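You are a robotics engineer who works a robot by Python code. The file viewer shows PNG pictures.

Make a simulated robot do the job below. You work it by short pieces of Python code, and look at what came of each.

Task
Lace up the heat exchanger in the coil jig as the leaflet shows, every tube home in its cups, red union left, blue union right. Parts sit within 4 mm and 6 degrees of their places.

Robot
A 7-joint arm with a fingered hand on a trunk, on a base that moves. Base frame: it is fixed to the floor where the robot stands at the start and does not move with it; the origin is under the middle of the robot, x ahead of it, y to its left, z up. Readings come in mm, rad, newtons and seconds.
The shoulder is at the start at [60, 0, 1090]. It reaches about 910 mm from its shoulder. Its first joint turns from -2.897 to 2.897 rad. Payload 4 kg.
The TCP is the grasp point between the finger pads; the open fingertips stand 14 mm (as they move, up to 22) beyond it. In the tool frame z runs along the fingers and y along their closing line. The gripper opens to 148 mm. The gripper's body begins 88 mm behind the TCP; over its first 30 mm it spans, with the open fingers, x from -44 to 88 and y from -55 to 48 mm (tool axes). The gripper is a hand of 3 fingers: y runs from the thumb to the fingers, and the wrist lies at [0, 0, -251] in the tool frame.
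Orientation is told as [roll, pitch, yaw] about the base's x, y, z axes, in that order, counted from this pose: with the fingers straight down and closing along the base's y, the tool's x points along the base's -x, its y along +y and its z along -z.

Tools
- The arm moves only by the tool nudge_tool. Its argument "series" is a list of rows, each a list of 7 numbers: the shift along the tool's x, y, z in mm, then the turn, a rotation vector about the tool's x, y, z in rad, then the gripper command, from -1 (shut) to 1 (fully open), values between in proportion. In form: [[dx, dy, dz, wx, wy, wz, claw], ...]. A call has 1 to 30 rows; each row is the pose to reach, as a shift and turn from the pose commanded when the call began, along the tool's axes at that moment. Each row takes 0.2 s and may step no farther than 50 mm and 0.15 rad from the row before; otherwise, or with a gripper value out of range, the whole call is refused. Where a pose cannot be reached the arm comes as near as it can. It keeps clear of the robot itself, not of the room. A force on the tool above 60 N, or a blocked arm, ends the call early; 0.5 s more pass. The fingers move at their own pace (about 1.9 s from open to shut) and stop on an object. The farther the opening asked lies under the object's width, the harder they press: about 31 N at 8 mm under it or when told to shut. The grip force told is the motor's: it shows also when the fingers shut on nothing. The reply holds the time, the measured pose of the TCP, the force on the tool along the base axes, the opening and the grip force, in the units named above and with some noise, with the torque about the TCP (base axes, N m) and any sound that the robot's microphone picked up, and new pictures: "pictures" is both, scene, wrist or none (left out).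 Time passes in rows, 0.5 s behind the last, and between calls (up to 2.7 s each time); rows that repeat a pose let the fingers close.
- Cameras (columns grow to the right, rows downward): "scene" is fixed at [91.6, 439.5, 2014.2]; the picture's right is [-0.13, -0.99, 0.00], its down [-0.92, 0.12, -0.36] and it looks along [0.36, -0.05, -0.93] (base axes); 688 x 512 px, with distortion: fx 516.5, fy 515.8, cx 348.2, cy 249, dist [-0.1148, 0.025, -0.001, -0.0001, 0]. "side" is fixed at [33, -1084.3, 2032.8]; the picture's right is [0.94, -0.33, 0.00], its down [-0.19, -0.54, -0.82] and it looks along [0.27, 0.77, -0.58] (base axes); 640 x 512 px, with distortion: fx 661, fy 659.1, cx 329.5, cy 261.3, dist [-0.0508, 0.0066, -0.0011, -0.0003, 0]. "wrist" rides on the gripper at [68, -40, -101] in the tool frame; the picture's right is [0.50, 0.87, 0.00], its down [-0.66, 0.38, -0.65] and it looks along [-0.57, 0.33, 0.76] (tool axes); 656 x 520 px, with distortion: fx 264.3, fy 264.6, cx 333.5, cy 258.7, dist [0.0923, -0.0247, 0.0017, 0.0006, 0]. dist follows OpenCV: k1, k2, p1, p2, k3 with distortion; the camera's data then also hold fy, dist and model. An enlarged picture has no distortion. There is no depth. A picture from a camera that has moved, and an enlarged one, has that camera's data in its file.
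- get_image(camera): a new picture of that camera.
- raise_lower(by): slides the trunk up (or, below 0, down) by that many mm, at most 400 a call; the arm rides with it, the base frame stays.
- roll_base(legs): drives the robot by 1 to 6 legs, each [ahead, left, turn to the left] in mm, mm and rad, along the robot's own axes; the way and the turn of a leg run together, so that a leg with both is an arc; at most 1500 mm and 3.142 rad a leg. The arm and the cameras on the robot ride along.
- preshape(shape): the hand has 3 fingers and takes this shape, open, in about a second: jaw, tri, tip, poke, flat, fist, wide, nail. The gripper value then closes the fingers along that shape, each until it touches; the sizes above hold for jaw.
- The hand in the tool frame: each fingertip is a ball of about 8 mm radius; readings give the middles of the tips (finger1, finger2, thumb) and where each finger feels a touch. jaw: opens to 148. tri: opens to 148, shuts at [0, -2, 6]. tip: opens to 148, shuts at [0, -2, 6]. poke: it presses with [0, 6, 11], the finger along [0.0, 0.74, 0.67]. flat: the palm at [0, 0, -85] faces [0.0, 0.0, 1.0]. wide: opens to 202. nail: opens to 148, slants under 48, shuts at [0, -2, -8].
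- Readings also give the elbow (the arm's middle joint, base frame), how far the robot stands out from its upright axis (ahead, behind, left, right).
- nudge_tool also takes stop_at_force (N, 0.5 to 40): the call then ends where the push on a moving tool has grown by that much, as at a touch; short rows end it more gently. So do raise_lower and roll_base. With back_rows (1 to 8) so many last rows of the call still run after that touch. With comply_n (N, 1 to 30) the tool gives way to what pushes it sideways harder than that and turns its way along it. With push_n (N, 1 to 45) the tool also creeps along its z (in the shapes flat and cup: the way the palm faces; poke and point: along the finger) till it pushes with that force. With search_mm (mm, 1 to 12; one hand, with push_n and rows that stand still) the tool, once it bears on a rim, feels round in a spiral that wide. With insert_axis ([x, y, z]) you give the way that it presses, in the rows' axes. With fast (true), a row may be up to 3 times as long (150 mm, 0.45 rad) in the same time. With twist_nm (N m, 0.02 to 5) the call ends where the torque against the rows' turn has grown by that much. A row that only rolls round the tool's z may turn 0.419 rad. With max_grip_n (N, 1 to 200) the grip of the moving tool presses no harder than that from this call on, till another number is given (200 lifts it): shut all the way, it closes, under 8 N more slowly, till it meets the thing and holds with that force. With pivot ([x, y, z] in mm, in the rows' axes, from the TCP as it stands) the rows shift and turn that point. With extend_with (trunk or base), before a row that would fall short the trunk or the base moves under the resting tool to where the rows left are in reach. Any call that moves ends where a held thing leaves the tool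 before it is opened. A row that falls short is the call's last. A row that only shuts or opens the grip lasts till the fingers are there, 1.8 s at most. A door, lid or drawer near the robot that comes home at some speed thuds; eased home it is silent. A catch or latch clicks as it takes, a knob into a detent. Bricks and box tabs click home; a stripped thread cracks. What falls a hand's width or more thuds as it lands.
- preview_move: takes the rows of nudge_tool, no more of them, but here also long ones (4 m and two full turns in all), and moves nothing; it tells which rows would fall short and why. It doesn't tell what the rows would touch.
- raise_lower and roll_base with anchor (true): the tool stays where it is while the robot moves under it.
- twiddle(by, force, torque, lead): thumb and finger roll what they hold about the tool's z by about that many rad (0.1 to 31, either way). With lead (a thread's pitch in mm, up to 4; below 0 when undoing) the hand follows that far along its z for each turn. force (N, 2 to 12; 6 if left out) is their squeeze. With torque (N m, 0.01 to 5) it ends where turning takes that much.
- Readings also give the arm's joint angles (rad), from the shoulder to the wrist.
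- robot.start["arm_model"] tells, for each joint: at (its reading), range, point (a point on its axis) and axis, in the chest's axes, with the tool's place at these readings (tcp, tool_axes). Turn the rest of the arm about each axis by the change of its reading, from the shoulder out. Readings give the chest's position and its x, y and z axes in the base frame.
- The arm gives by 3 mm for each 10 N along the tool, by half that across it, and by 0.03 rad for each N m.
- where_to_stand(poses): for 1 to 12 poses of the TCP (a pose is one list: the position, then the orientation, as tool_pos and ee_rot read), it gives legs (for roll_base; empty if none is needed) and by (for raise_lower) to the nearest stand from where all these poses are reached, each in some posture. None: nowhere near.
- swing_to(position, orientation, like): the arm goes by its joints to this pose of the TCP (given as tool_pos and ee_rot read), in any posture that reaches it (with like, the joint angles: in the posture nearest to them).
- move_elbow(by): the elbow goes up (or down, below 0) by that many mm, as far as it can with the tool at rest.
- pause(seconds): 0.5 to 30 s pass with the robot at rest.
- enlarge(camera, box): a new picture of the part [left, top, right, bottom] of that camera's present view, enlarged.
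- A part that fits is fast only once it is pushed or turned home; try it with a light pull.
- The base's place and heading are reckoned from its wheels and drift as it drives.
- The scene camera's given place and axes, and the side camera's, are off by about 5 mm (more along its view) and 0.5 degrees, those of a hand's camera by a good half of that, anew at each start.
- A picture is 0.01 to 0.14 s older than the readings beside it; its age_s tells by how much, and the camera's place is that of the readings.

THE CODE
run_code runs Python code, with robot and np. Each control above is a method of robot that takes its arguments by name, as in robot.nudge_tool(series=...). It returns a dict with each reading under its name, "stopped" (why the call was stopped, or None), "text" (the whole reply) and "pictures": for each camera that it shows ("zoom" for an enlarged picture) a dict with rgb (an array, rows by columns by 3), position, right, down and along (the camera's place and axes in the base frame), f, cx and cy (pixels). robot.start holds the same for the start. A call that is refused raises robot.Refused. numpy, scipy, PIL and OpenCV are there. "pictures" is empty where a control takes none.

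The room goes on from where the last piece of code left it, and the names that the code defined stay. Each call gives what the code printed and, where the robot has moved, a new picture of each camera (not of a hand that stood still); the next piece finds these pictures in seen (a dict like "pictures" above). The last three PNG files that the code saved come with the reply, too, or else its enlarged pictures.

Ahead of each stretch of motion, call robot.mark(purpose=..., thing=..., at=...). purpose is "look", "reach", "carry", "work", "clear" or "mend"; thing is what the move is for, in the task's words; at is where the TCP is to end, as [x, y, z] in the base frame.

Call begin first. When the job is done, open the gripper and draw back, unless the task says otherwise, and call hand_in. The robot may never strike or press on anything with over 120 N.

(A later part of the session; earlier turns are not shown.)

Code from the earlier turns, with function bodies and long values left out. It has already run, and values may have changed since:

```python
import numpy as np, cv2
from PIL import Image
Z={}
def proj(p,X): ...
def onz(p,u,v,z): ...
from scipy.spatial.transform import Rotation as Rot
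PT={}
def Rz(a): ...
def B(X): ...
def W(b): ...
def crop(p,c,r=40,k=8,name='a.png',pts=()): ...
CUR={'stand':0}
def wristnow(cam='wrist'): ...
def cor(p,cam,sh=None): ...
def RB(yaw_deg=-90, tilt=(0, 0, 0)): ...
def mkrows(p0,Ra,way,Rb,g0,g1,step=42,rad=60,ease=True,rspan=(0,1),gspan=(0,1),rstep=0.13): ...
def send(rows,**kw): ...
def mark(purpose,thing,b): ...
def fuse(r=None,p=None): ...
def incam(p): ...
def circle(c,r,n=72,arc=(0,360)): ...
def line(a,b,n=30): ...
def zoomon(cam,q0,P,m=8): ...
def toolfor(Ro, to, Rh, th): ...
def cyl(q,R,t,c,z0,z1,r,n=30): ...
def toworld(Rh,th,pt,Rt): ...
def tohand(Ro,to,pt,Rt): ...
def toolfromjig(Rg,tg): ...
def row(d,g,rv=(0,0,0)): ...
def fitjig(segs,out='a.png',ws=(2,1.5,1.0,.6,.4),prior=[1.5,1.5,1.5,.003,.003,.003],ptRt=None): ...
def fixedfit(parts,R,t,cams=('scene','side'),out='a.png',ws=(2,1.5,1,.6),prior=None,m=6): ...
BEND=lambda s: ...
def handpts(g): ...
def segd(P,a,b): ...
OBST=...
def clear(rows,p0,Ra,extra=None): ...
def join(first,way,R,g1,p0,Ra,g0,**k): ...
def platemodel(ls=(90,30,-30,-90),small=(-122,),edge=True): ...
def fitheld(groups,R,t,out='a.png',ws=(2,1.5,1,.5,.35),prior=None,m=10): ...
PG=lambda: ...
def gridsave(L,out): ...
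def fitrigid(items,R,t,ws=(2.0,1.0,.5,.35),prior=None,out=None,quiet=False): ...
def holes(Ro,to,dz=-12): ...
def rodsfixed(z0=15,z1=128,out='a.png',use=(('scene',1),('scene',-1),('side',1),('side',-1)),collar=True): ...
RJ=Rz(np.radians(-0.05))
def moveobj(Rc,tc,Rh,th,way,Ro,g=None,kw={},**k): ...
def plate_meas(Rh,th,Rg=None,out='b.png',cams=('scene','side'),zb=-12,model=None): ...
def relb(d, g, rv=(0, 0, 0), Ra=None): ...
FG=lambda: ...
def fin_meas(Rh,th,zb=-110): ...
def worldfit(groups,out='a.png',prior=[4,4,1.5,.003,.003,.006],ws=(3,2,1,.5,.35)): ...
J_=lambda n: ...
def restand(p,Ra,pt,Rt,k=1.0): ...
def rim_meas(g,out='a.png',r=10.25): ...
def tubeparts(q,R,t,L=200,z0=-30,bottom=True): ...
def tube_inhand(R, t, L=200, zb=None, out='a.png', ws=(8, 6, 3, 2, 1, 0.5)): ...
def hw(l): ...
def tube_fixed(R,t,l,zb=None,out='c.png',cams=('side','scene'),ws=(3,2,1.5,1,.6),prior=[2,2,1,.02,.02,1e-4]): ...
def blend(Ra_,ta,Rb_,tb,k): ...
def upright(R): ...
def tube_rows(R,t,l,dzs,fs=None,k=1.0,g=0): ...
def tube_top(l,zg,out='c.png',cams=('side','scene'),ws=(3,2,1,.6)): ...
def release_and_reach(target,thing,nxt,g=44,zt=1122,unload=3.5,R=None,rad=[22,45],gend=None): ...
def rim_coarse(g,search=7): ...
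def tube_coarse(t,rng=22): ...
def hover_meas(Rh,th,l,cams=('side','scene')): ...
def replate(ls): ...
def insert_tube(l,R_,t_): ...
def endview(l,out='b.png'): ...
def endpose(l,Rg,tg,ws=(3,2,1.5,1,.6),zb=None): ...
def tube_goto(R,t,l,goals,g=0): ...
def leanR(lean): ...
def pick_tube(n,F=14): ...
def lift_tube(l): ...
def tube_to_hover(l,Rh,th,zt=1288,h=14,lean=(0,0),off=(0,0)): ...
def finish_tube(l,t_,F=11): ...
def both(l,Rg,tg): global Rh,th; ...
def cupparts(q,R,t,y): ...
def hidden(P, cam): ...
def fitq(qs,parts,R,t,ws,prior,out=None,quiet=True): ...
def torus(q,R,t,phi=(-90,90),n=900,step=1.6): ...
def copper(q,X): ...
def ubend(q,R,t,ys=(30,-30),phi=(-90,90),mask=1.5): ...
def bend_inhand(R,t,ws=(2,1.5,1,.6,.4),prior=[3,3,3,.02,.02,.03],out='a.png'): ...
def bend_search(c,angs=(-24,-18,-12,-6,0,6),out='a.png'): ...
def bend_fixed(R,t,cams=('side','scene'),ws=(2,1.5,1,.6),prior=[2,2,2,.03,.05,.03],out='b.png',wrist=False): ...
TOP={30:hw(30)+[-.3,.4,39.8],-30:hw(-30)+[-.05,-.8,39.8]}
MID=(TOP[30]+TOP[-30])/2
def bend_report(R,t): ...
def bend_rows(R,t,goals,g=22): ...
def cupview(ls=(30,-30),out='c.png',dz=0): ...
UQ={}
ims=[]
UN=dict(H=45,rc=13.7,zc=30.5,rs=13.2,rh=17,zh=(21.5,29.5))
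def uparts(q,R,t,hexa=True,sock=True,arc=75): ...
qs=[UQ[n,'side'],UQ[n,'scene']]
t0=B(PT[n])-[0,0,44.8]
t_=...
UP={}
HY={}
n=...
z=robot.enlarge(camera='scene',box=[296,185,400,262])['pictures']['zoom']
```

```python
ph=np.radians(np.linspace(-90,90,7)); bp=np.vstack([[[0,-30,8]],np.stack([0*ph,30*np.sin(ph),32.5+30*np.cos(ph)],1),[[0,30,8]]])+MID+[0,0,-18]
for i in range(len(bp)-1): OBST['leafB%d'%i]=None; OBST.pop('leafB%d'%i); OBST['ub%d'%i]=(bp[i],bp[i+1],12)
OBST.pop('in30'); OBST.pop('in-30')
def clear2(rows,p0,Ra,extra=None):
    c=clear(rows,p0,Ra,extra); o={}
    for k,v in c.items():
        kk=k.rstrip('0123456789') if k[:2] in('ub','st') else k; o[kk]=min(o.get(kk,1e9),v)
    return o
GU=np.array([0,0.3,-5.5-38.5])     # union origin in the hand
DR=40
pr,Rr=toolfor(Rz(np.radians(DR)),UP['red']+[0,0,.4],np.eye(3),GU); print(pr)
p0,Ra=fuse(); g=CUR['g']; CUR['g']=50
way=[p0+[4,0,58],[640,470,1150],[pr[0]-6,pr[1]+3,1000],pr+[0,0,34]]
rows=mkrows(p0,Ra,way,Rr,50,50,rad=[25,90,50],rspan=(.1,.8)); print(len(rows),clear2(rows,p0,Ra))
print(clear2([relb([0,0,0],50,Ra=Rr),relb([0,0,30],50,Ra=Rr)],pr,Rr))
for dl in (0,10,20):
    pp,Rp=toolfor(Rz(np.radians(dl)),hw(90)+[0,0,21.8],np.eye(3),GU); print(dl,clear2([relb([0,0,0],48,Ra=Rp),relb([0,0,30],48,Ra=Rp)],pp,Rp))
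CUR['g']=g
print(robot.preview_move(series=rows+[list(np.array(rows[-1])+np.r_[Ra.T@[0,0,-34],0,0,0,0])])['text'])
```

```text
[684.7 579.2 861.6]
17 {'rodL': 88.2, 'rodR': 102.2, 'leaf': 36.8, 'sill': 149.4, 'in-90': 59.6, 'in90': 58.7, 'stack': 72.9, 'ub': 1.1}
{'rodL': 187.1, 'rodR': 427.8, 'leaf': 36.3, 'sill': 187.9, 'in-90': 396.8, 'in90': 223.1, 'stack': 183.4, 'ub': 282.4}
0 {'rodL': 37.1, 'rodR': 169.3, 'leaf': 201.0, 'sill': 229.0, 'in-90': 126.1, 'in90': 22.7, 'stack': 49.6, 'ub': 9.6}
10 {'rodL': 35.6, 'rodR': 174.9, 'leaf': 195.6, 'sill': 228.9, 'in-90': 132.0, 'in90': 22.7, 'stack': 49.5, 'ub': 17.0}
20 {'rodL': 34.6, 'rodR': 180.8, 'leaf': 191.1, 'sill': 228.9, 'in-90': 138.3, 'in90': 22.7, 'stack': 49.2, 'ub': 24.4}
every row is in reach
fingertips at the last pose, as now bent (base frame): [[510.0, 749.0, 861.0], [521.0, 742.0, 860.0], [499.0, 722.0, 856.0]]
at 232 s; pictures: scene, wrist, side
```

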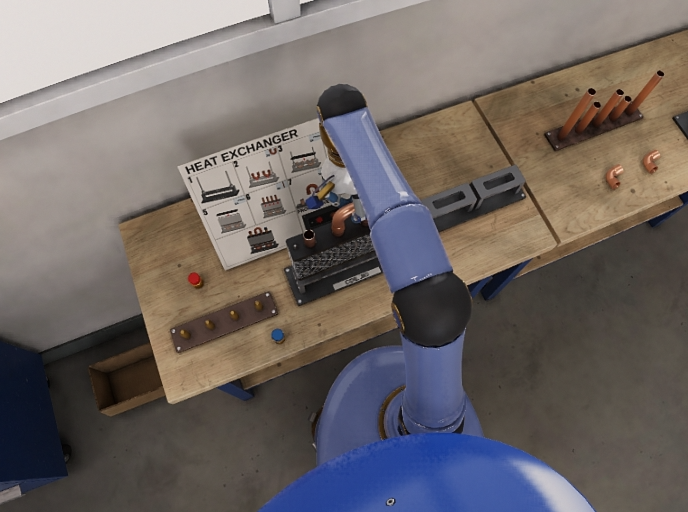

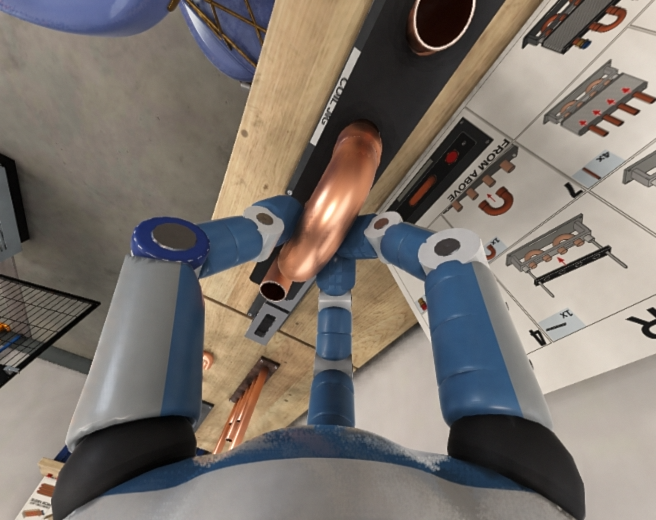

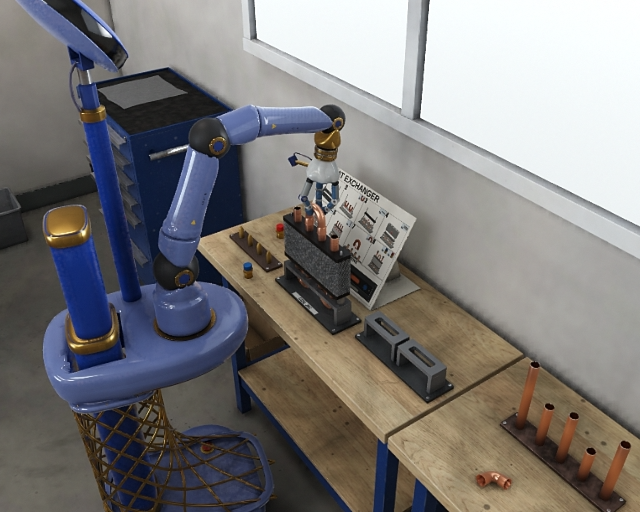

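```python
p0,Ra=fuse(); mark('clear','top return bend',p0+[0,0,55])
send([relb([-.3,0,1.2],56,Ra=Ra),relb([-1,0,2],56,Ra=Ra),relb([-2,0,3],56,Ra=Ra)]); CUR['g']=56
p0,Ra=fuse(); mark('reach','red union',pr)
way=[p0+[0,0,56],[640,470,1150],[pr[0]-6,pr[1]+3,1000],pr+[0,0,34]]
rows=mkrows(p0,Ra,way,Rr,56,50,rad=[25,90,50],rspan=(.1,.8),gspan=(.3,.7)); cl=clear2(rows,p0,Ra); print(len(rows),cl)
if cl['ub']>3:
    send(rows); CUR['g']=50
    R_,t_=bend_fixed(RJ,MID+[0,0,-18.8],ws=(2,1.5,1,.6),prior=[1,1,2,.02,.03,.01]); bend_report(R_,t_)
    def union_inhand(R,t,ws=(3,2,1,.6,.4),prior=[3,3,3,.003,.003,1e-4],out='a.png',sock=True):
        q0=incam(wristnow()); P=np.array([[a,l,z] for a in (-18,18) for l in (-18,18) for z in (0,46)],float)
        q=incam(zoomon('wrist',q0,P@R.T+t,4))
        def parts(q,R,t):
            cam=R.T@(B(q['position'])-t); a0=np.degrees(np.arctan2(cam[1],cam[0])); H=UN['H']
            L=[circle([0,0,H-.6],UN['rc']-.25,40,(a0+180-95,a0+180+95)),circle([0,0,UN['zc']],UN['rc'],24,(a0-40,a0+40))]+cyl(q,R,t,[0,0],UN['zc']+1,H-2,UN['rc'],8)
            if sock: L+=[circle([0,0,.2],UN['rs'],30,(a0-50,a0+50))]
            return L
        return fitq([q],parts,R,t,ws,prior,out=out,quiet=False)
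    pt,Rt=fuse(); Rg,tg=tohand(Rz(np.radians(DR)),UP['red']+[0,0,.4],pt,Rt); print(tg)
    Rh,th=union_inhand(Rg,tg)
```

```text
t 233.3 stop None | bench [ 594.6  221.  1133.3] rot [-0.31, 9.91, -0.42] | F [ 0.2 -0.1  0.7] M [0.02, -0.03, 0.0] gap 57.6 grip 0.1 tips [[30.7, 17.6, 6.0], [-31.9, 18.0, 6.2], [-0.2, -37.3, 5.7]]
    ["joints allow a turn about the tool's z of: [3.142, -2.967]"]
17 {'rodL': 88.3, 'rodR': 100.7, 'leaf': 36.8, 'sill': 149.3, 'in-90': 58.2, 'in90': 57.1, 'stack': 75.2, 'ub': 0.9}
at 233 s; pictures: scene, wrist, side
```

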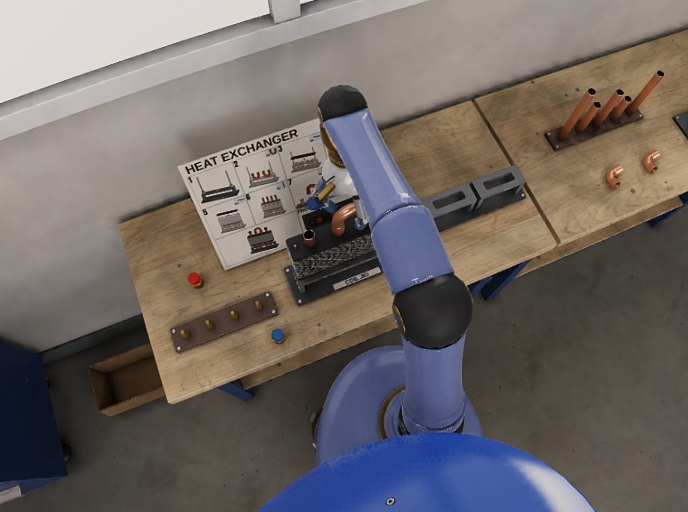

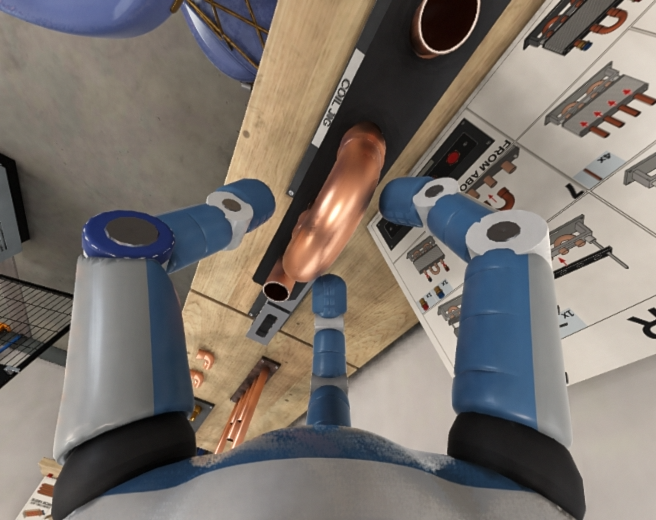

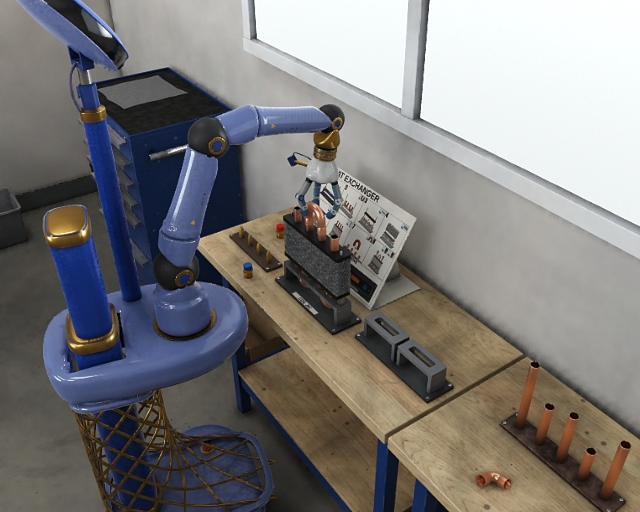

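```python
way=[p0+[4,0,56],[640,470,1150],[pr[0]-6,pr[1]+3,1000],pr+[0,0,34]]
rows=mkrows(p0,Ra,way,Rr,56,50,rad=[25,90,50],rspan=(.1,.8),gspan=(.3,.7))
cs=[clear2([relb([0,0,0],56,Ra=Ra)],p0+np.array([4,0,56])*f,Ra)['ub'] for f in (0,.1,.2,.3,.5,.8)]; print(cs, clear2(rows,p0,Ra))
def union_inhand(R,t,ws=(3,2,1,.6,.4),prior=[3,3,3,.003,.003,1e-4],out='a.png',sock=True):
    q0=incam(wristnow()); P=np.array([[a,l,z] for a in (-18,18) for l in (-18,18) for z in (0,46)],float)
    q=incam(zoomon('wrist',q0,P@R.T+t,4))
    def parts(q,R,t):
        cam=R.T@(B(q['position'])-t); a0=np.degrees(np.arctan2(cam[1],cam[0])); H=UN['H']
        L=[circle([0,0,H-.6],UN['rc']-.25,40,(a0+180-95,a0+180+95)),circle([0,0,UN['zc']],UN['rc'],24,(a0-40,a0+40))]+cyl(q,R,t,[0,0],UN['zc']+1,H-2,UN['rc'],8)
        if sock: L+=[circle([0,0,.2],UN['rs'],30,(a0-50,a0+50))]
        return L
    return fitq([q],parts,R,t,ws,prior,out=out,quiet=False)
if min(cs)>0.5 and clear2(rows,p0,Ra)['ub']>0.5:
    send(rows); CUR['g']=50
    R_,t_=bend_fixed(RJ,MID+[0,0,-18.8],ws=(2,1.5,1,.6),prior=[1,1,2,.02,.03,.01]); bend_report(R_,t_)
    pt,Rt=fuse(); Rg,tg=tohand(Rz(np.radians(DR)),UP['red']+[0,0,.4],pt,Rt); print(tg)
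    Rh,th=union_inhand(Rg,tg)
```

```text
[-0.2, 1.4, 3.5, 6.0, 12.0, 24.3] {'rodL': 88.2, 'rodR': 100.8, 'leaf': 36.8, 'sill': 149.3, 'in-90': 58.3, 'in90': 57.2, 'stack': 75.4, 'ub': 1.2}
at 233 s; pictures: none, as the robot has not moved
```

```python
send(rows); CUR['g']=50
R_,t_=bend_fixed(RJ,MID+[0,0,-18.8],ws=(2,1.5,1,.6),prior=[1,1,2,.02,.03,.01]); bend_report(R_,t_)
pt,Rt=fuse(); Rg,tg=tohand(Rz(np.radians(DR)),UP['red']+[0,0,.4],pt,Rt); print(tg)
Rh,th=union_inhand(Rg,tg)
```

```text
t 237.0 stop None | bench [684.2 579.6 895.5] rot [0.07, -0.03, 39.95] | F [ 0.6  0.  -0.1] M [-0.01, -0.02, 0.0] gap 49.0 grip 0.0 tips [[29.1, 16.7, 6.3], [-28.1, 16.9, 6.6], [-0.2, -33.4, 5.9]]
    ["joints allow a turn about the tool's z of: [3.491, -3.316]"]
fit t [588.8, 220.31, 1072.86] rot [0.11, 0.28, 0.05] good 0.58 sd [0.06, 0.06, 0.12, 0.18, 0.1, 0.09]
origin-MID [-0.11, 0.21, -18.84] rot [0.11, 0.28, 0.1] cupL [-0.03, -0.39, -18.76] cupR [-0.19, 0.81, -18.91]
[ -1.1  -0.3 -77.5]
fit t [0.42, -1.42, -77.44] rot [-0.19, 0.02, 0.03] good 0.84 sd [0.08, 0.1, 0.24, 0.12, 0.12, 0.01]
at 237 s; pictures: scene, wrist, side, b.png, a.png
```

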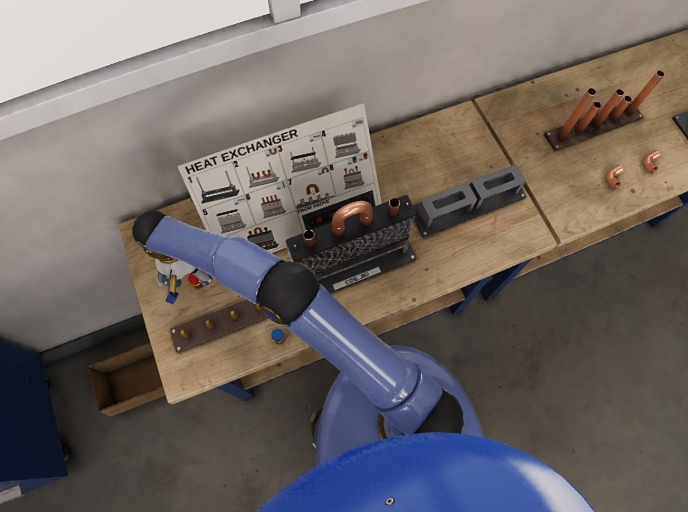

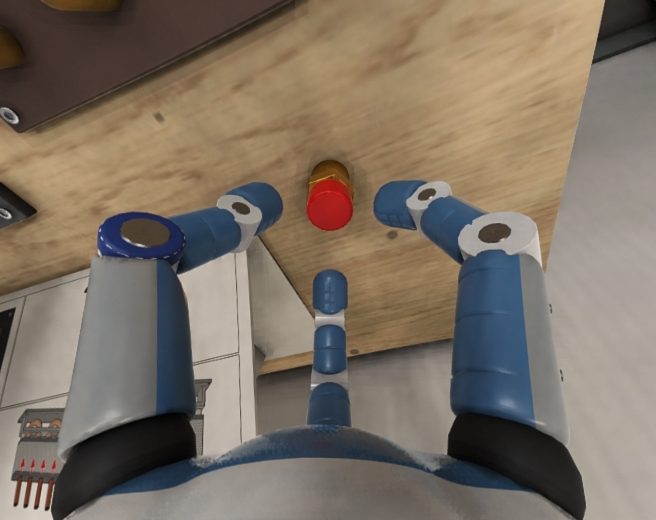

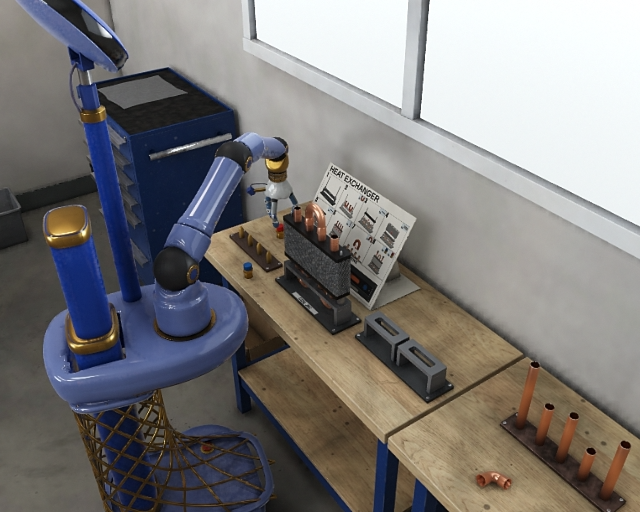

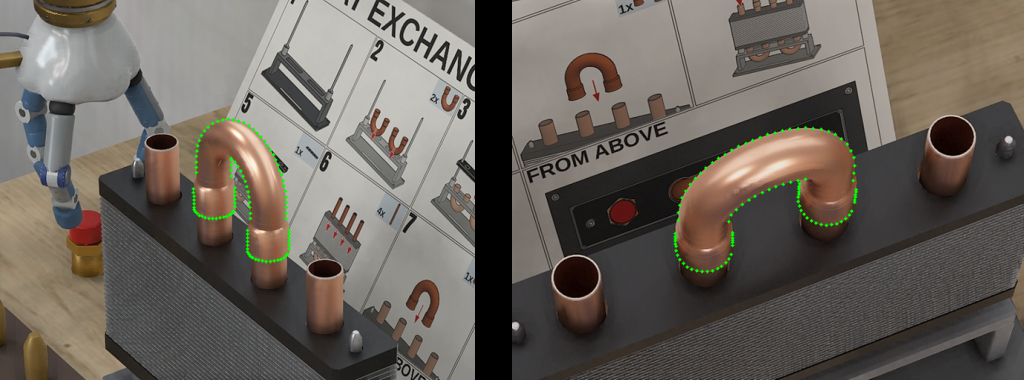

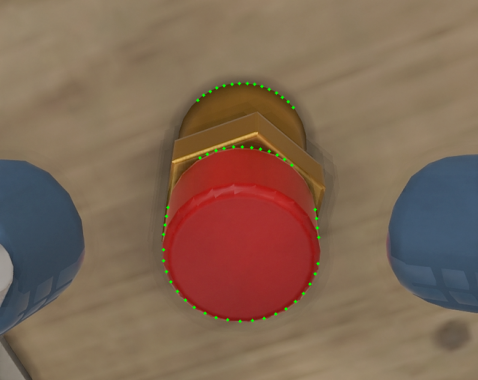

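```python
def pick_union(th):
    d=th-GU; print(d)
    send([row(d*[f,f,k],g) for f,k,g in ((.6,.22,50),(.85,.55,49),(.85,.82,47),(.85,.94,46),(.85,.98,45))]); CUR['g']=45
    R,t=union_inhand(np.eye(3),GU); d=t-GU; print('rest',d)
    d=np.where(np.abs(d)>.8,d*.6,0)
    send([row(d,33),row(d,14),row(d,14)],max_grip_n=13); CUR['g']=14
    return union_inhand(np.eye(3),GU,prior=[3,3,2,.05,.05,1e-4])
Rh,th=pick_union(th)
```

```text
[  0.4  -1.7 -33.4]
t 238.2 stop None | bench [686.  578.6 861.9] rot [0.09, -0.09, 39.95] | F [-0.8  0.   0.1] M [0.0, 0.0, 0.02] gap 45.1 grip 0.0 tips [[26.9, 14.4, 6.3], [-26.5, 14.8, 5.7], [0.4, -30.9, 6.7]]
    ["joints allow a turn about the tool's z of: [3.491, -3.316]"]
fit t [0.32, 0.58, -44.49] rot [-0.48, -0.03, 0.0] good 0.75 sd [0.08, 0.1, 0.19, 0.13, 0.12, 0.01]
rest [ 0.3  0.3 -0.5]
t 239.8 stop None | bench [686.1 578.9 861.5] rot [0.09, -0.09, 39.95] | F [ 0.2 -0.1  0.4] M [-0.03, 0.01, 0.02] gap 29.3 grip 12.7 tips [[17.2, 10.1, 4.5], [-16.2, 8.6, 4.2], [-0.1, -18.0, 3.3]]
    ['mean force: [-0.01, 0.0, 0.08]', 'touch: [[12.2, 8.4, 4.4], [-11.1, 7.3, 3.8], [0.3, -12.4, 4.4]]', "joints allow a turn about the tool's z of: [3.491, -3.316]"]
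fit t [0.38, -0.62, -44.56] rot [0.56, -0.25, -0.0] good 0.85 sd [0.11, 0.12, 0.24, 0.15, 0.16, 0.01]
at 240 s; pictures: scene, wrist, side, a.png
```

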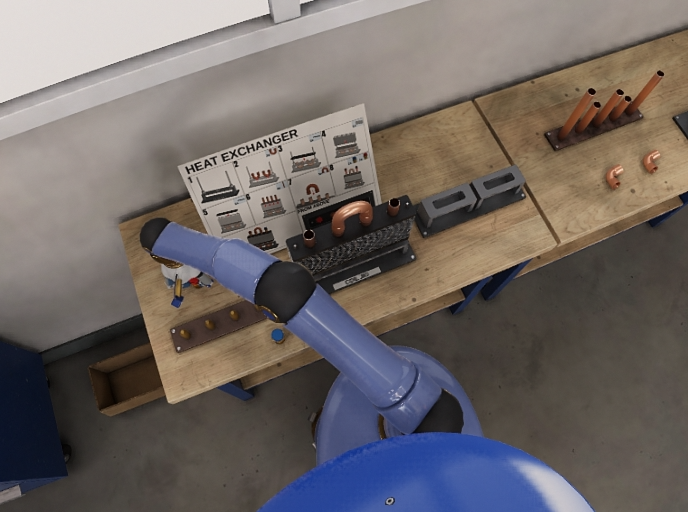

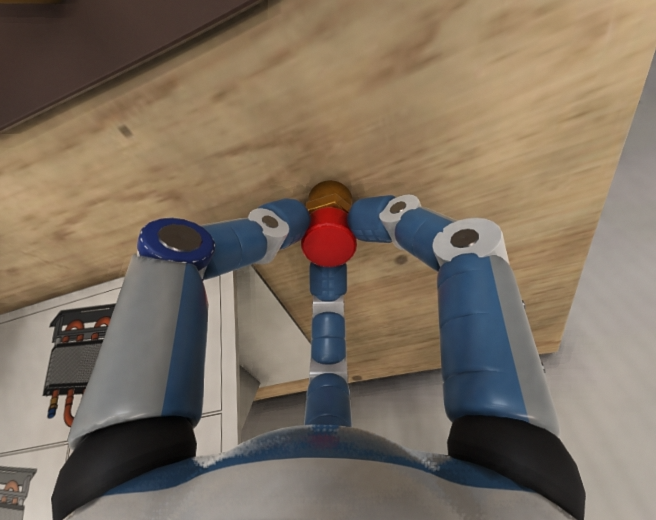

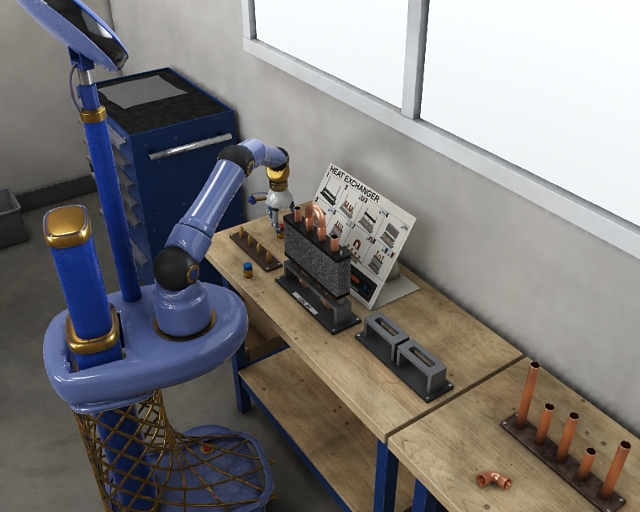

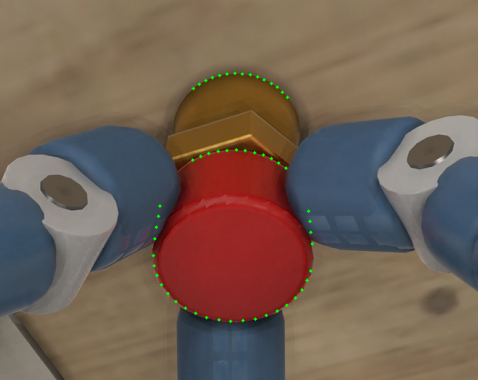

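```python
TOP[90]=tube_top(90,39.8,out=None); TOP[90][2]=hw(90)[2]+39.8
TOP[-90]=tube_top(-90,39.8,out=None); TOP[-90][2]=hw(-90)[2]+39.8
def union_ex(Rh,th): return np.array([list(RB().T@(th+Rh@[0,0,z]))+[15] for z in (13,22,32)])
p0,Ra=fuse(); DP=10.5
pt,Rt=toolfor(Rz(np.radians(DP)),TOP[90]+[0,0,13],Rh,th); print(pt)
way=[p0+[-2,0,130],[620,440,1176],[pt[0],pt[1],1176],pt]
rows=mkrows(p0,Ra,way,Rt,14,14,rad=[70,70,24],step=40,rspan=(.1,.8)); g=CUR['g']; CUR['g']=0; CUR['gh']=25; cl=clear2(rows,p0,Ra,union_ex(Rh,th)); CUR['g']=g; print(len(rows),cl)
pv=robot.preview_move(series=rows)['text']; print(pv)
def union_fixed(R,t,cams=('side','scene'),ws=(2,1.5,1,.6),prior=[2,2,2,.03,.03,1e-4],out='b.png'):
    qs=[]
    for cam in cams:
        P=np.array([[a,l,z] for a in (-16,16) for l in (-16,16) for z in (-22,46)],float)
        qs.append(cor(zoomon(cam,cor(wristnow(cam),cam),P@R.T+t,2),cam))
    def parts(q,R,t):
        cam=R.T@(B(q['position'])-t); a0=np.degrees(np.arctan2(cam[1],cam[0]))
        L=uparts(q,R,t,hexa=False,arc=85)+cyl(q,R,t,[0,0],4,12,12.85,8); out=[]
        return L
    return fitq(qs,parts,R,t,ws,prior,out=out,quiet=False)
def ureport(R,t,l): print('mouth-top',np.round(t-TOP[l],2).tolist(),'lean deg',np.round(np.degrees(R[:2,2]),2).tolist())
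if 'every row' in pv and min(cl.values())>8:
    mark('carry','red union',pt-[0,0,31]); send(rows)
    Rh,th=union_inhand(Rh,th,prior=[2,2,2,.05,.05,1e-4]); pt,Rt=fuse(); Ro,to=toworld(Rh,th,pt,Rt); ureport(Ro,to,90)
    R_,t_=union_fixed(Ro,to); ureport(R_,t_,90)
```

```text
fit t [588.71, 310.83, 1091.72] rot [0.0, -0.01, -0.0] good 0.86 sd [0.12, 0.09, 0.17, 0.11, 0.11, 0.01]
top 90 [-0.44, 0.54, 39.88]
fit t [588.56, 129.64, 1091.68] rot [0.0, -0.0, -0.0] good 0.97 sd [0.11, 0.09, 0.14, 0.11, 0.11, 0.01]
top -90 [-0.46, -0.66, 39.75]
[ 588.3  311.8 1149.2]
15 {'rodL': 43.9, 'rodR': 195.4, 'leaf': 38.0, 'sill': 150.1, 'in-90': 151.8, 'in90': 10.8, 'stack': 52.2, 'ub': 33.7}
every row is in reach
fingertips at the last pose, as now bent (base frame): [[489.0, 475.0, 1148.0], [502.0, 445.0, 1148.0], [471.0, 448.0, 1148.0]]
t 243.2 stop None | bench [ 589.1  311.  1153.4] rot [-0.86, -0.08, 10.73] | F [ 0.6 -0.7 -0.6] M [0.01, 0.02, 0.0] gap 29.2 grip 13.2 tips [[17.2, 10.1, 4.5], [-16.2, 8.6, 4.2], [-0.1, -18.0, 3.3]]
    ['touch: [[12.3, 7.9, 2.9], [-11.6, 6.8, 3.6], [-0.8, -13.6, 4.0]]', "joints allow a turn about the tool's z of: [2.967, -2.967]"]
fit t [0.57, -0.61, -44.22] rot [0.31, 0.08, -0.0] good 0.85 sd [0.12, 0.12, 0.23, 0.16, 0.19, 0.01]
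mouth-top [1.02, -1.32, 16.59] lean deg [0.02, 0.55]
fit t [589.27, 309.95, 1108.71] rot [-0.73, 0.05, 10.81] good 0.39 sd [0.11, 0.08, 0.1, 0.15, 0.24, 0.01]
mouth-top [0.56, -0.89, 17.06] lean deg [-0.01, 0.73]
at 243 s; pictures: scene, wrist, side, a.png, b.png
```

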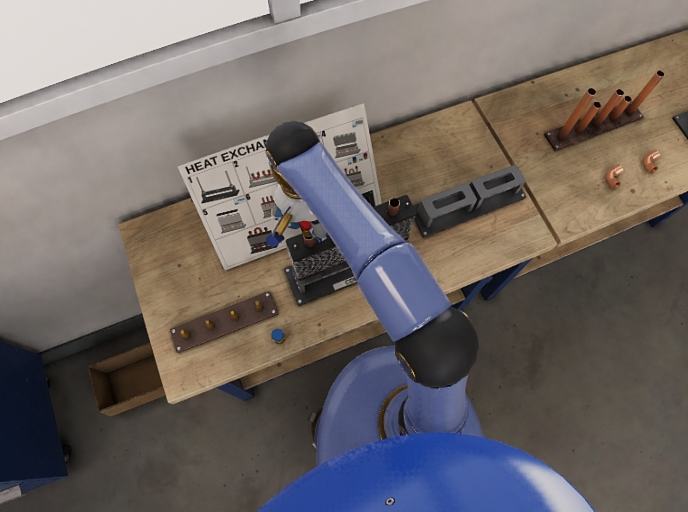

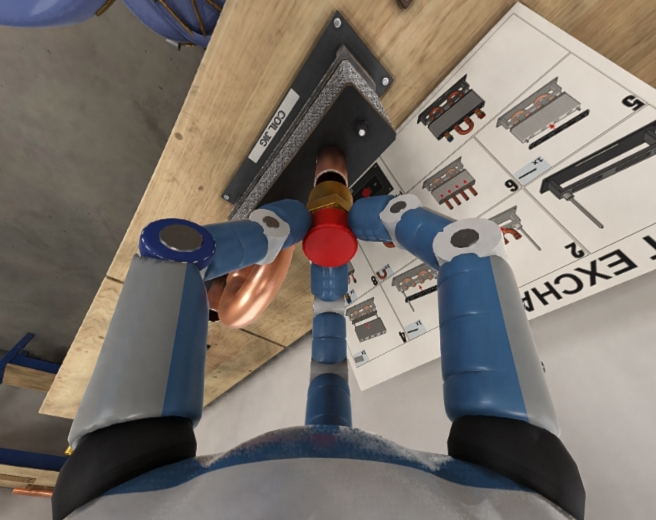

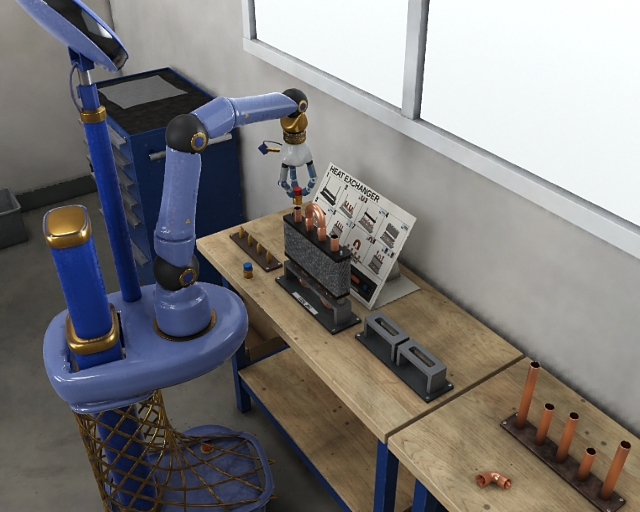

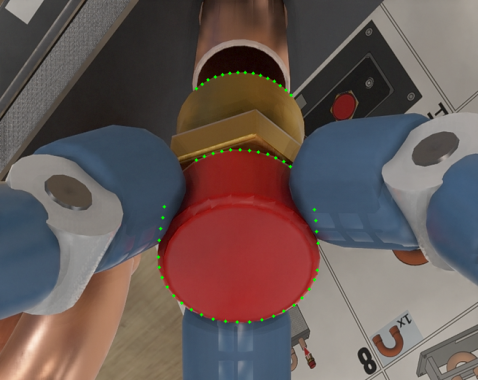

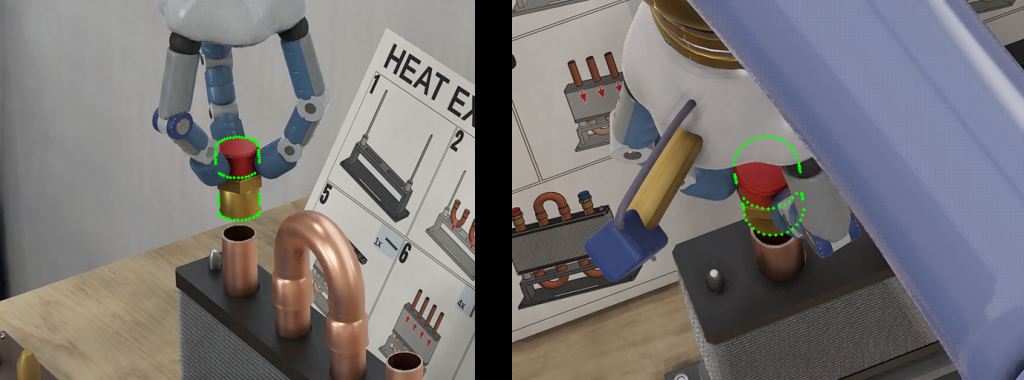

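```python
def union_rows(R,t,l,zs,k=.75,g=14,fs=None):
    pt,Ra=fuse(); rv=-Rot.from_matrix(upright(R)).as_rotvec()*.8; D=Rot.from_rotvec(rv).as_matrix()
    m=pt+D@(t-pt); d=(TOP[l]-m)*[k,k,0]; z0=(t-TOP[l])[2]; print('shift',d,'turn',np.degrees(rv))
    fs=fs or [.7]+[1]*(len(zs)-1)
    return [relb(d*f+[0,0,z-z0],g,rv*f,Ra) for z,f in zip(zs,fs)]
Rm,tm=blend(R_,t_,Ro,to,.35)
send(union_rows(Rm,tm,90,[12.5,7.5,4,2.6]),stop_at_force=3)
Rh,th=union_inhand(Rh,th,prior=[2,2,2,.05,.05,1e-4]); pt,Rt=fuse(); Ro,to=toworld(Rh,th,pt,Rt); ureport(Ro,to,90)
R_,t_=union_fixed(Ro,to,ws=(1.5,1,.6)); ureport(R_,t_,90); cupview((90,))
```

```text
shift [-0.5  0.5 -0. ] turn [ 0.5  0.  -0. ]
t 244.5 stop None | bench [ 588.6  313.6 1138.4] rot [-0.55, -0.28, 10.84] | F [ 0.1  0.8 -0.9] M [0.0, 0.01, 0.0] gap 29.2 grip 12.5 tips [[17.2, 10.1, 4.5], [-16.2, 8.6, 4.2], [-0.1, -18.0, 3.3]]
    ['touch: [[11.7, 7.4, 2.8], [-10.9, 6.2, 3.3], [0.0, -13.2, 4.0]]', "joints allow a turn about the tool's z of: [2.967, -2.967]"]
fit t [0.61, -0.64, -44.25] rot [0.29, 0.02, -0.0] good 0.88 sd [0.11, 0.11, 0.22, 0.15, 0.18, 0.01]
mouth-top [0.62, 1.97, 2.16] lean deg [-0.28, 0.15]
fit t [588.89, 312.32, 1093.25] rot [-0.18, -0.76, 10.77] good 0.36 sd [0.11, 0.08, 0.15, 0.16, 0.25, 0.01]
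mouth-top [0.18, 1.49, 1.6] lean deg [-0.77, 0.11]
at 245 s; pictures: scene, wrist, side, a.png, b.png, c.png
```

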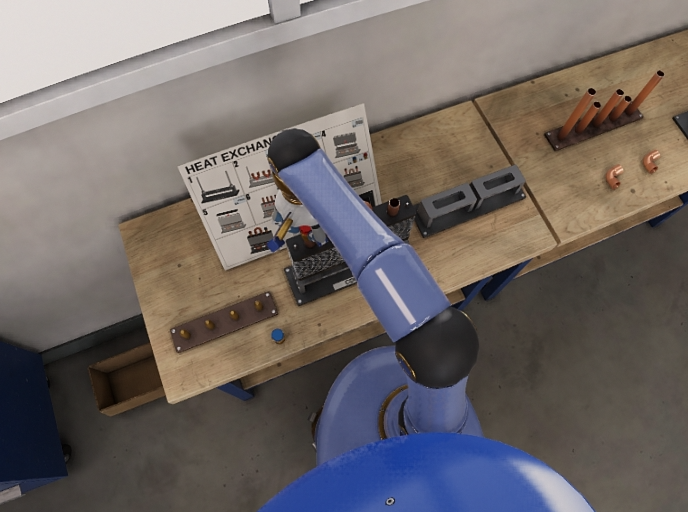

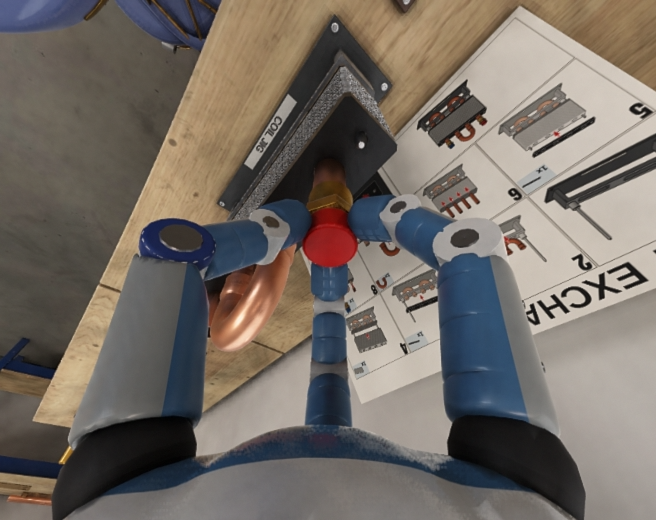

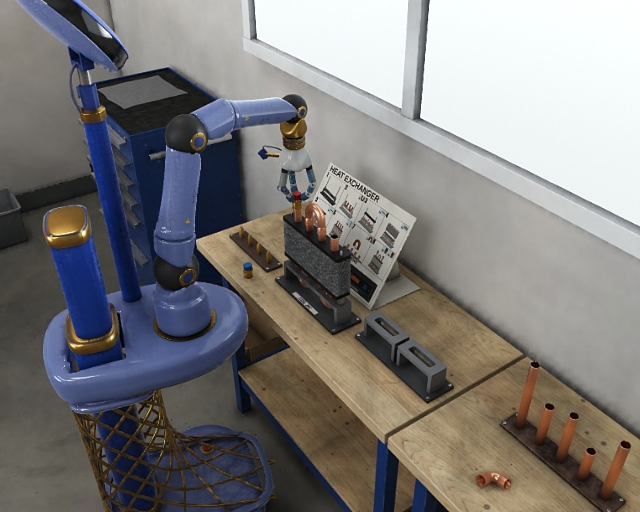

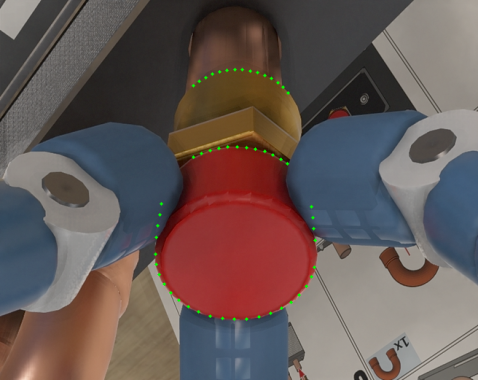

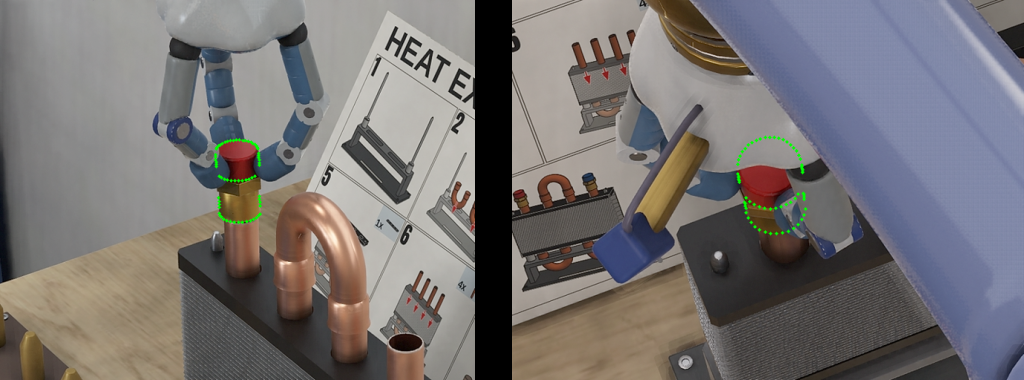

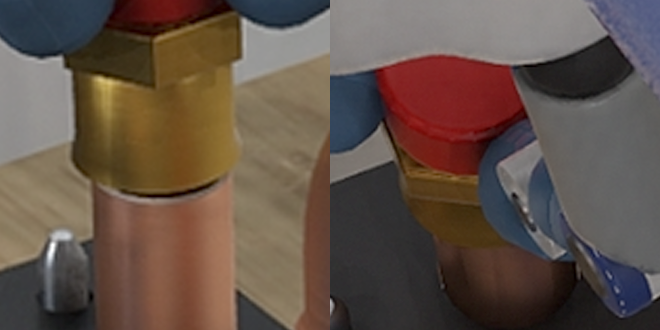

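```python
p0,Ra=fuse(); d=np.array([-.2,-.85,0])
rows=[relb(d*f+[0,0,-z],14,Ra=Ra) for f,z in ((.9,.2),(1,1),(1,2.4),(1,4.2),(1,6.7),(1,10),(1,13.5),(1,16.5),(1,19),(1,21),(1,23))]
r=send(rows,stop_at_force=4)
dz=fuse()[0][2]-p0[2]; print(dz)
Rh,th=union_inhand(Rh,th,prior=[2,2,2,.05,.05,1e-4]); pt,Rt=fuse(); Ro,to=toworld(Rh,th,pt,Rt); ureport(Ro,to,90)
R_,t_=union_fixed(Ro,to,ws=(1.5,1,.6)); ureport(R_,t_,90); cupview((90,),dz=-5)
```

```text
t 247.4 stop stopped in row 11: the force on the tool changed by as much as was asked; the commanded pose now lies on the row's line, as far along as the tool got | bench [ 588.3  312.5 1117.4] rot [-0.2, 0.27, 10.84] | F [ 0.2 -0.6  0.4] M [0.02, 0.03, -0.01] gap 28.9 grip 13.4 tips [[17.2, 10.1, 4.5], [-16.2, 8.6, 4.2], [-0.1, -18.0, 3.3]]
    ['touch: [[11.9, 9.0, 4.7], [-10.7, 6.6, 3.8], [0.1, -12.3, 3.9]]', "joints allow a turn about the tool's z of: [2.967, -2.967]", "stopped in row 11: the force on the tool changed by as much as was asked; the commanded pose now lies on the row's line, as far along as the tool got"]
-20.096038829129384
fit t [0.77, -0.67, -44.12] rot [0.37, 0.28, -0.0] good 0.85 sd [0.12, 0.11, 0.22, 0.15, 0.18, 0.01]
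mouth-top [0.13, 0.34, -17.82] lean deg [0.45, -0.14]
fit t [588.23, 310.82, 1073.81] rot [-0.7, 0.15, 10.82] good 0.33 sd [0.12, 0.07, 0.1, 0.15, 0.26, 0.01]
mouth-top [-0.48, -0.01, -17.84] lean deg [0.08, 0.71]
at 247 s; pictures: scene, wrist, side, a.png, b.png, c.png
```

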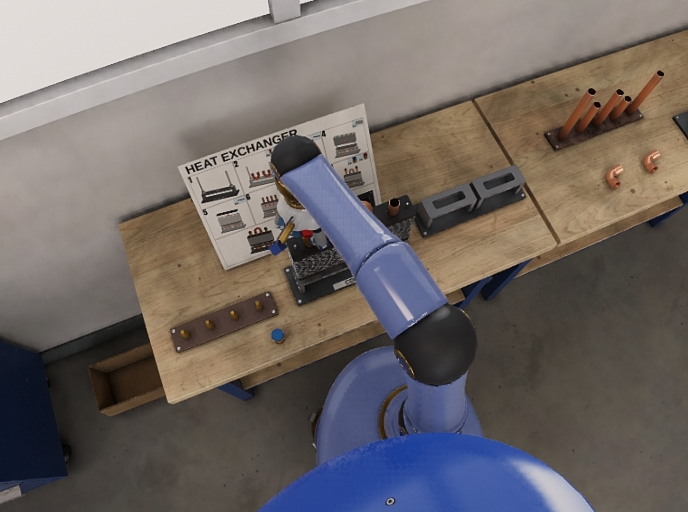

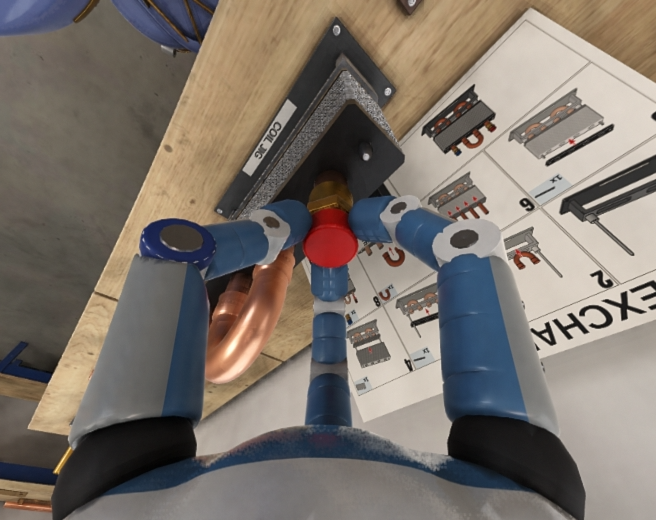

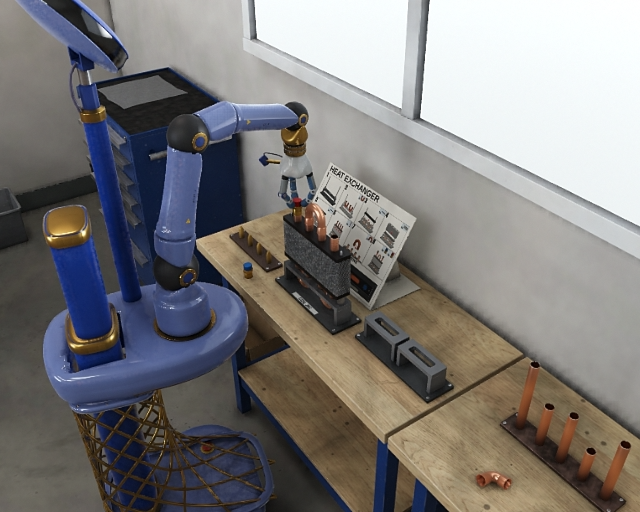

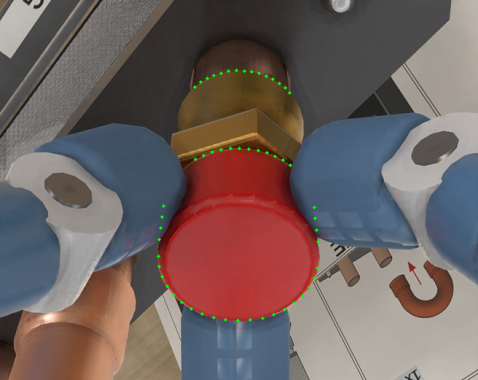

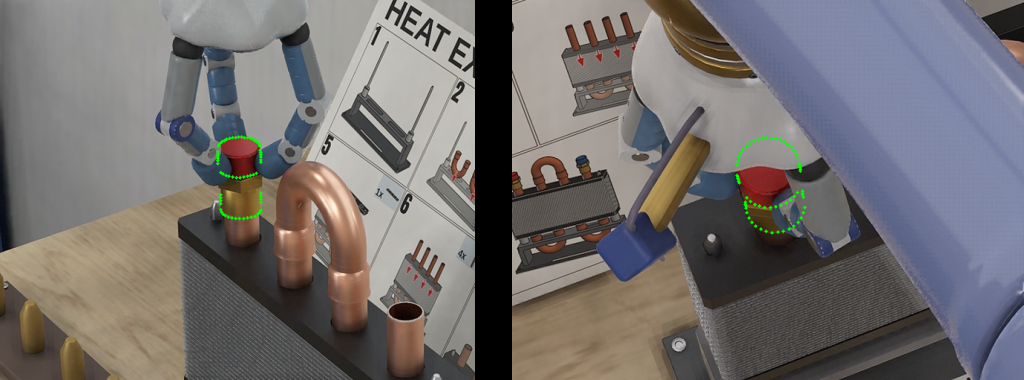

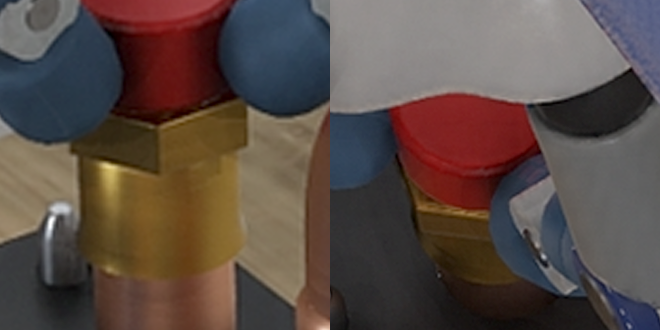

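```python
OBST['in90']=(hw(90),hw(90)+[0,0,53.5],14)
DB=-18.5
pb,Rb_=toolfor(Rz(np.radians(DB)),UP['blue']+[0,0,.4],np.eye(3),GU); print(pb)
p0,Ra=fuse(); g=CUR['g']; CUR['g']=50
way=[p0+[0,0,45],[500,425,1120],[pb[0],pb[1]+2,980],pb+[0,0,34]]
rows=mkrows(p0,Ra,way,Rb_,50,50,rad=[18,70,50],rspan=(.15,.8)); cl=clear2(rows,p0,Ra); print(len(rows),cl)
print(clear2([relb([0,0,0],50,Ra=Rb_),relb([0,0,30],50,Ra=Rb_)],pb,Rb_))
for dl in (0,-10,-20):
    pp,Rp=toolfor(Rz(np.radians(dl)),hw(-90)+[0,0,21.8],np.eye(3),GU); print(dl,clear2([relb([0,0,0],50,Ra=Rp),relb([0,0,30],50,Ra=Rp)],pp,Rp))
CUR['g']=g
pv=robot.preview_move(series=rows+[list(np.array(rows[-1])+np.r_[Ra.T@[0,0,-34],0,0,0,0])])['text']; print(pv)
if 'every row' in pv and min(cl.values())>5:
    mark('clear','red union',p0+[0,0,45])
    send([relb([0,0,.6],50,Ra=Ra),relb([0,0,1.2],50,Ra=Ra),relb([0,0,2],50,Ra=Ra)]); CUR['g']=50
    p0,Ra=fuse(); mark('reach','blue union',pb); way[0]=p0+[0,0,45]
    send(mkrows(p0,Ra,way,Rb_,50,50,rad=[18,70,50],rspan=(.15,.8)))
    R_,t_=union_fixed(np.eye(3),TOP[90]-[0,0,18],ws=(1.5,1,.6)); ureport(R_,t_,90)
    pt,Rt=fuse(); Rg,tg=tohand(Rz(np.radians(DB)),UP['blue']+[0,0,.4],pt,Rt); print(tg)
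    Rh,th=union_inhand(Rg,tg)
```

```text
[483.7 442.1 861.5]
12 {'rodL': 40.6, 'rodR': 178.3, 'leaf': 173.1, 'sill': 230.6, 'in-90': 135.4, 'in90': 8.8, 'stack': 53.0, 'ub': 19.4}
{'rodL': 84.0, 'rodR': 281.9, 'leaf': 159.2, 'sill': 366.4, 'in-90': 267.0, 'in90': 104.0, 'stack': 62.8, 'ub': 158.9}
0 {'rodL': 168.6, 'rodR': 37.3, 'leaf': 200.8, 'sill': 229.1, 'in-90': 23.6, 'in90': 113.3, 'stack': 49.8, 'ub': 9.4}
-10 {'rodL': 174.1, 'rodR': 35.7, 'leaf': 195.7, 'sill': 229.2, 'in-90': 23.6, 'in90': 120.8, 'stack': 49.7, 'ub': 16.9}
-20 {'rodL': 180.2, 'rodR': 34.6, 'leaf': 190.7, 'sill': 229.2, 'in-90': 23.6, 'in90': 118.6, 'stack': 49.5, 'ub': 24.2}
every row is in reach
fingertips at the last pose, as now bent (base frame): [[364.0, 571.0, 857.0], [361.0, 538.0, 856.0], [335.0, 556.0, 856.0]]
t 249.3 stop None | bench [ 587.4  311.2 1119.4] rot [-0.26, 0.26, 10.84] | F [ 0.2 -0.9  0.2] M [-0.01, -0.01, -0.01] gap 49.7 grip 0.0 tips [[26.9, 16.5, 6.1], [-28.1, 16.5, 5.8], [0.1, -32.8, 5.7]]
    ["joints allow a turn about the tool's z of: [2.967, -2.967]"]
t 252.1 stop None | bench [485.9 442.2 893.9] rot [0.14, -0.2, -18.38] | F [-0.5 -0.1  0. ] M [0.01, 0.02, -0.03] gap 49.5 grip 0.1 tips [[26.9, 16.5, 6.1], [-28.1, 16.5, 5.8], [0.1, -32.8, 5.7]]
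    ["joints allow a turn about the tool's z of: [2.967, -4.887]"]
fit t [588.08, 310.77, 1073.62] rot [-0.49, 0.61, -0.0] good 0.59 sd [0.13, 0.08, 0.1, 0.14, 0.22, 0.01]
mouth-top [-0.63, -0.07, -18.02] lean deg [0.61, 0.49]
[ -1.2  -0.7 -75.5]
fit t [-1.85, -0.32, -76.08] rot [0.09, 0.58, -0.09] good 0.93 sd [0.08, 0.1, 0.24, 0.11, 0.11, 0.01]
at 252 s; pictures: scene, wrist, side, b.png, a.png
```

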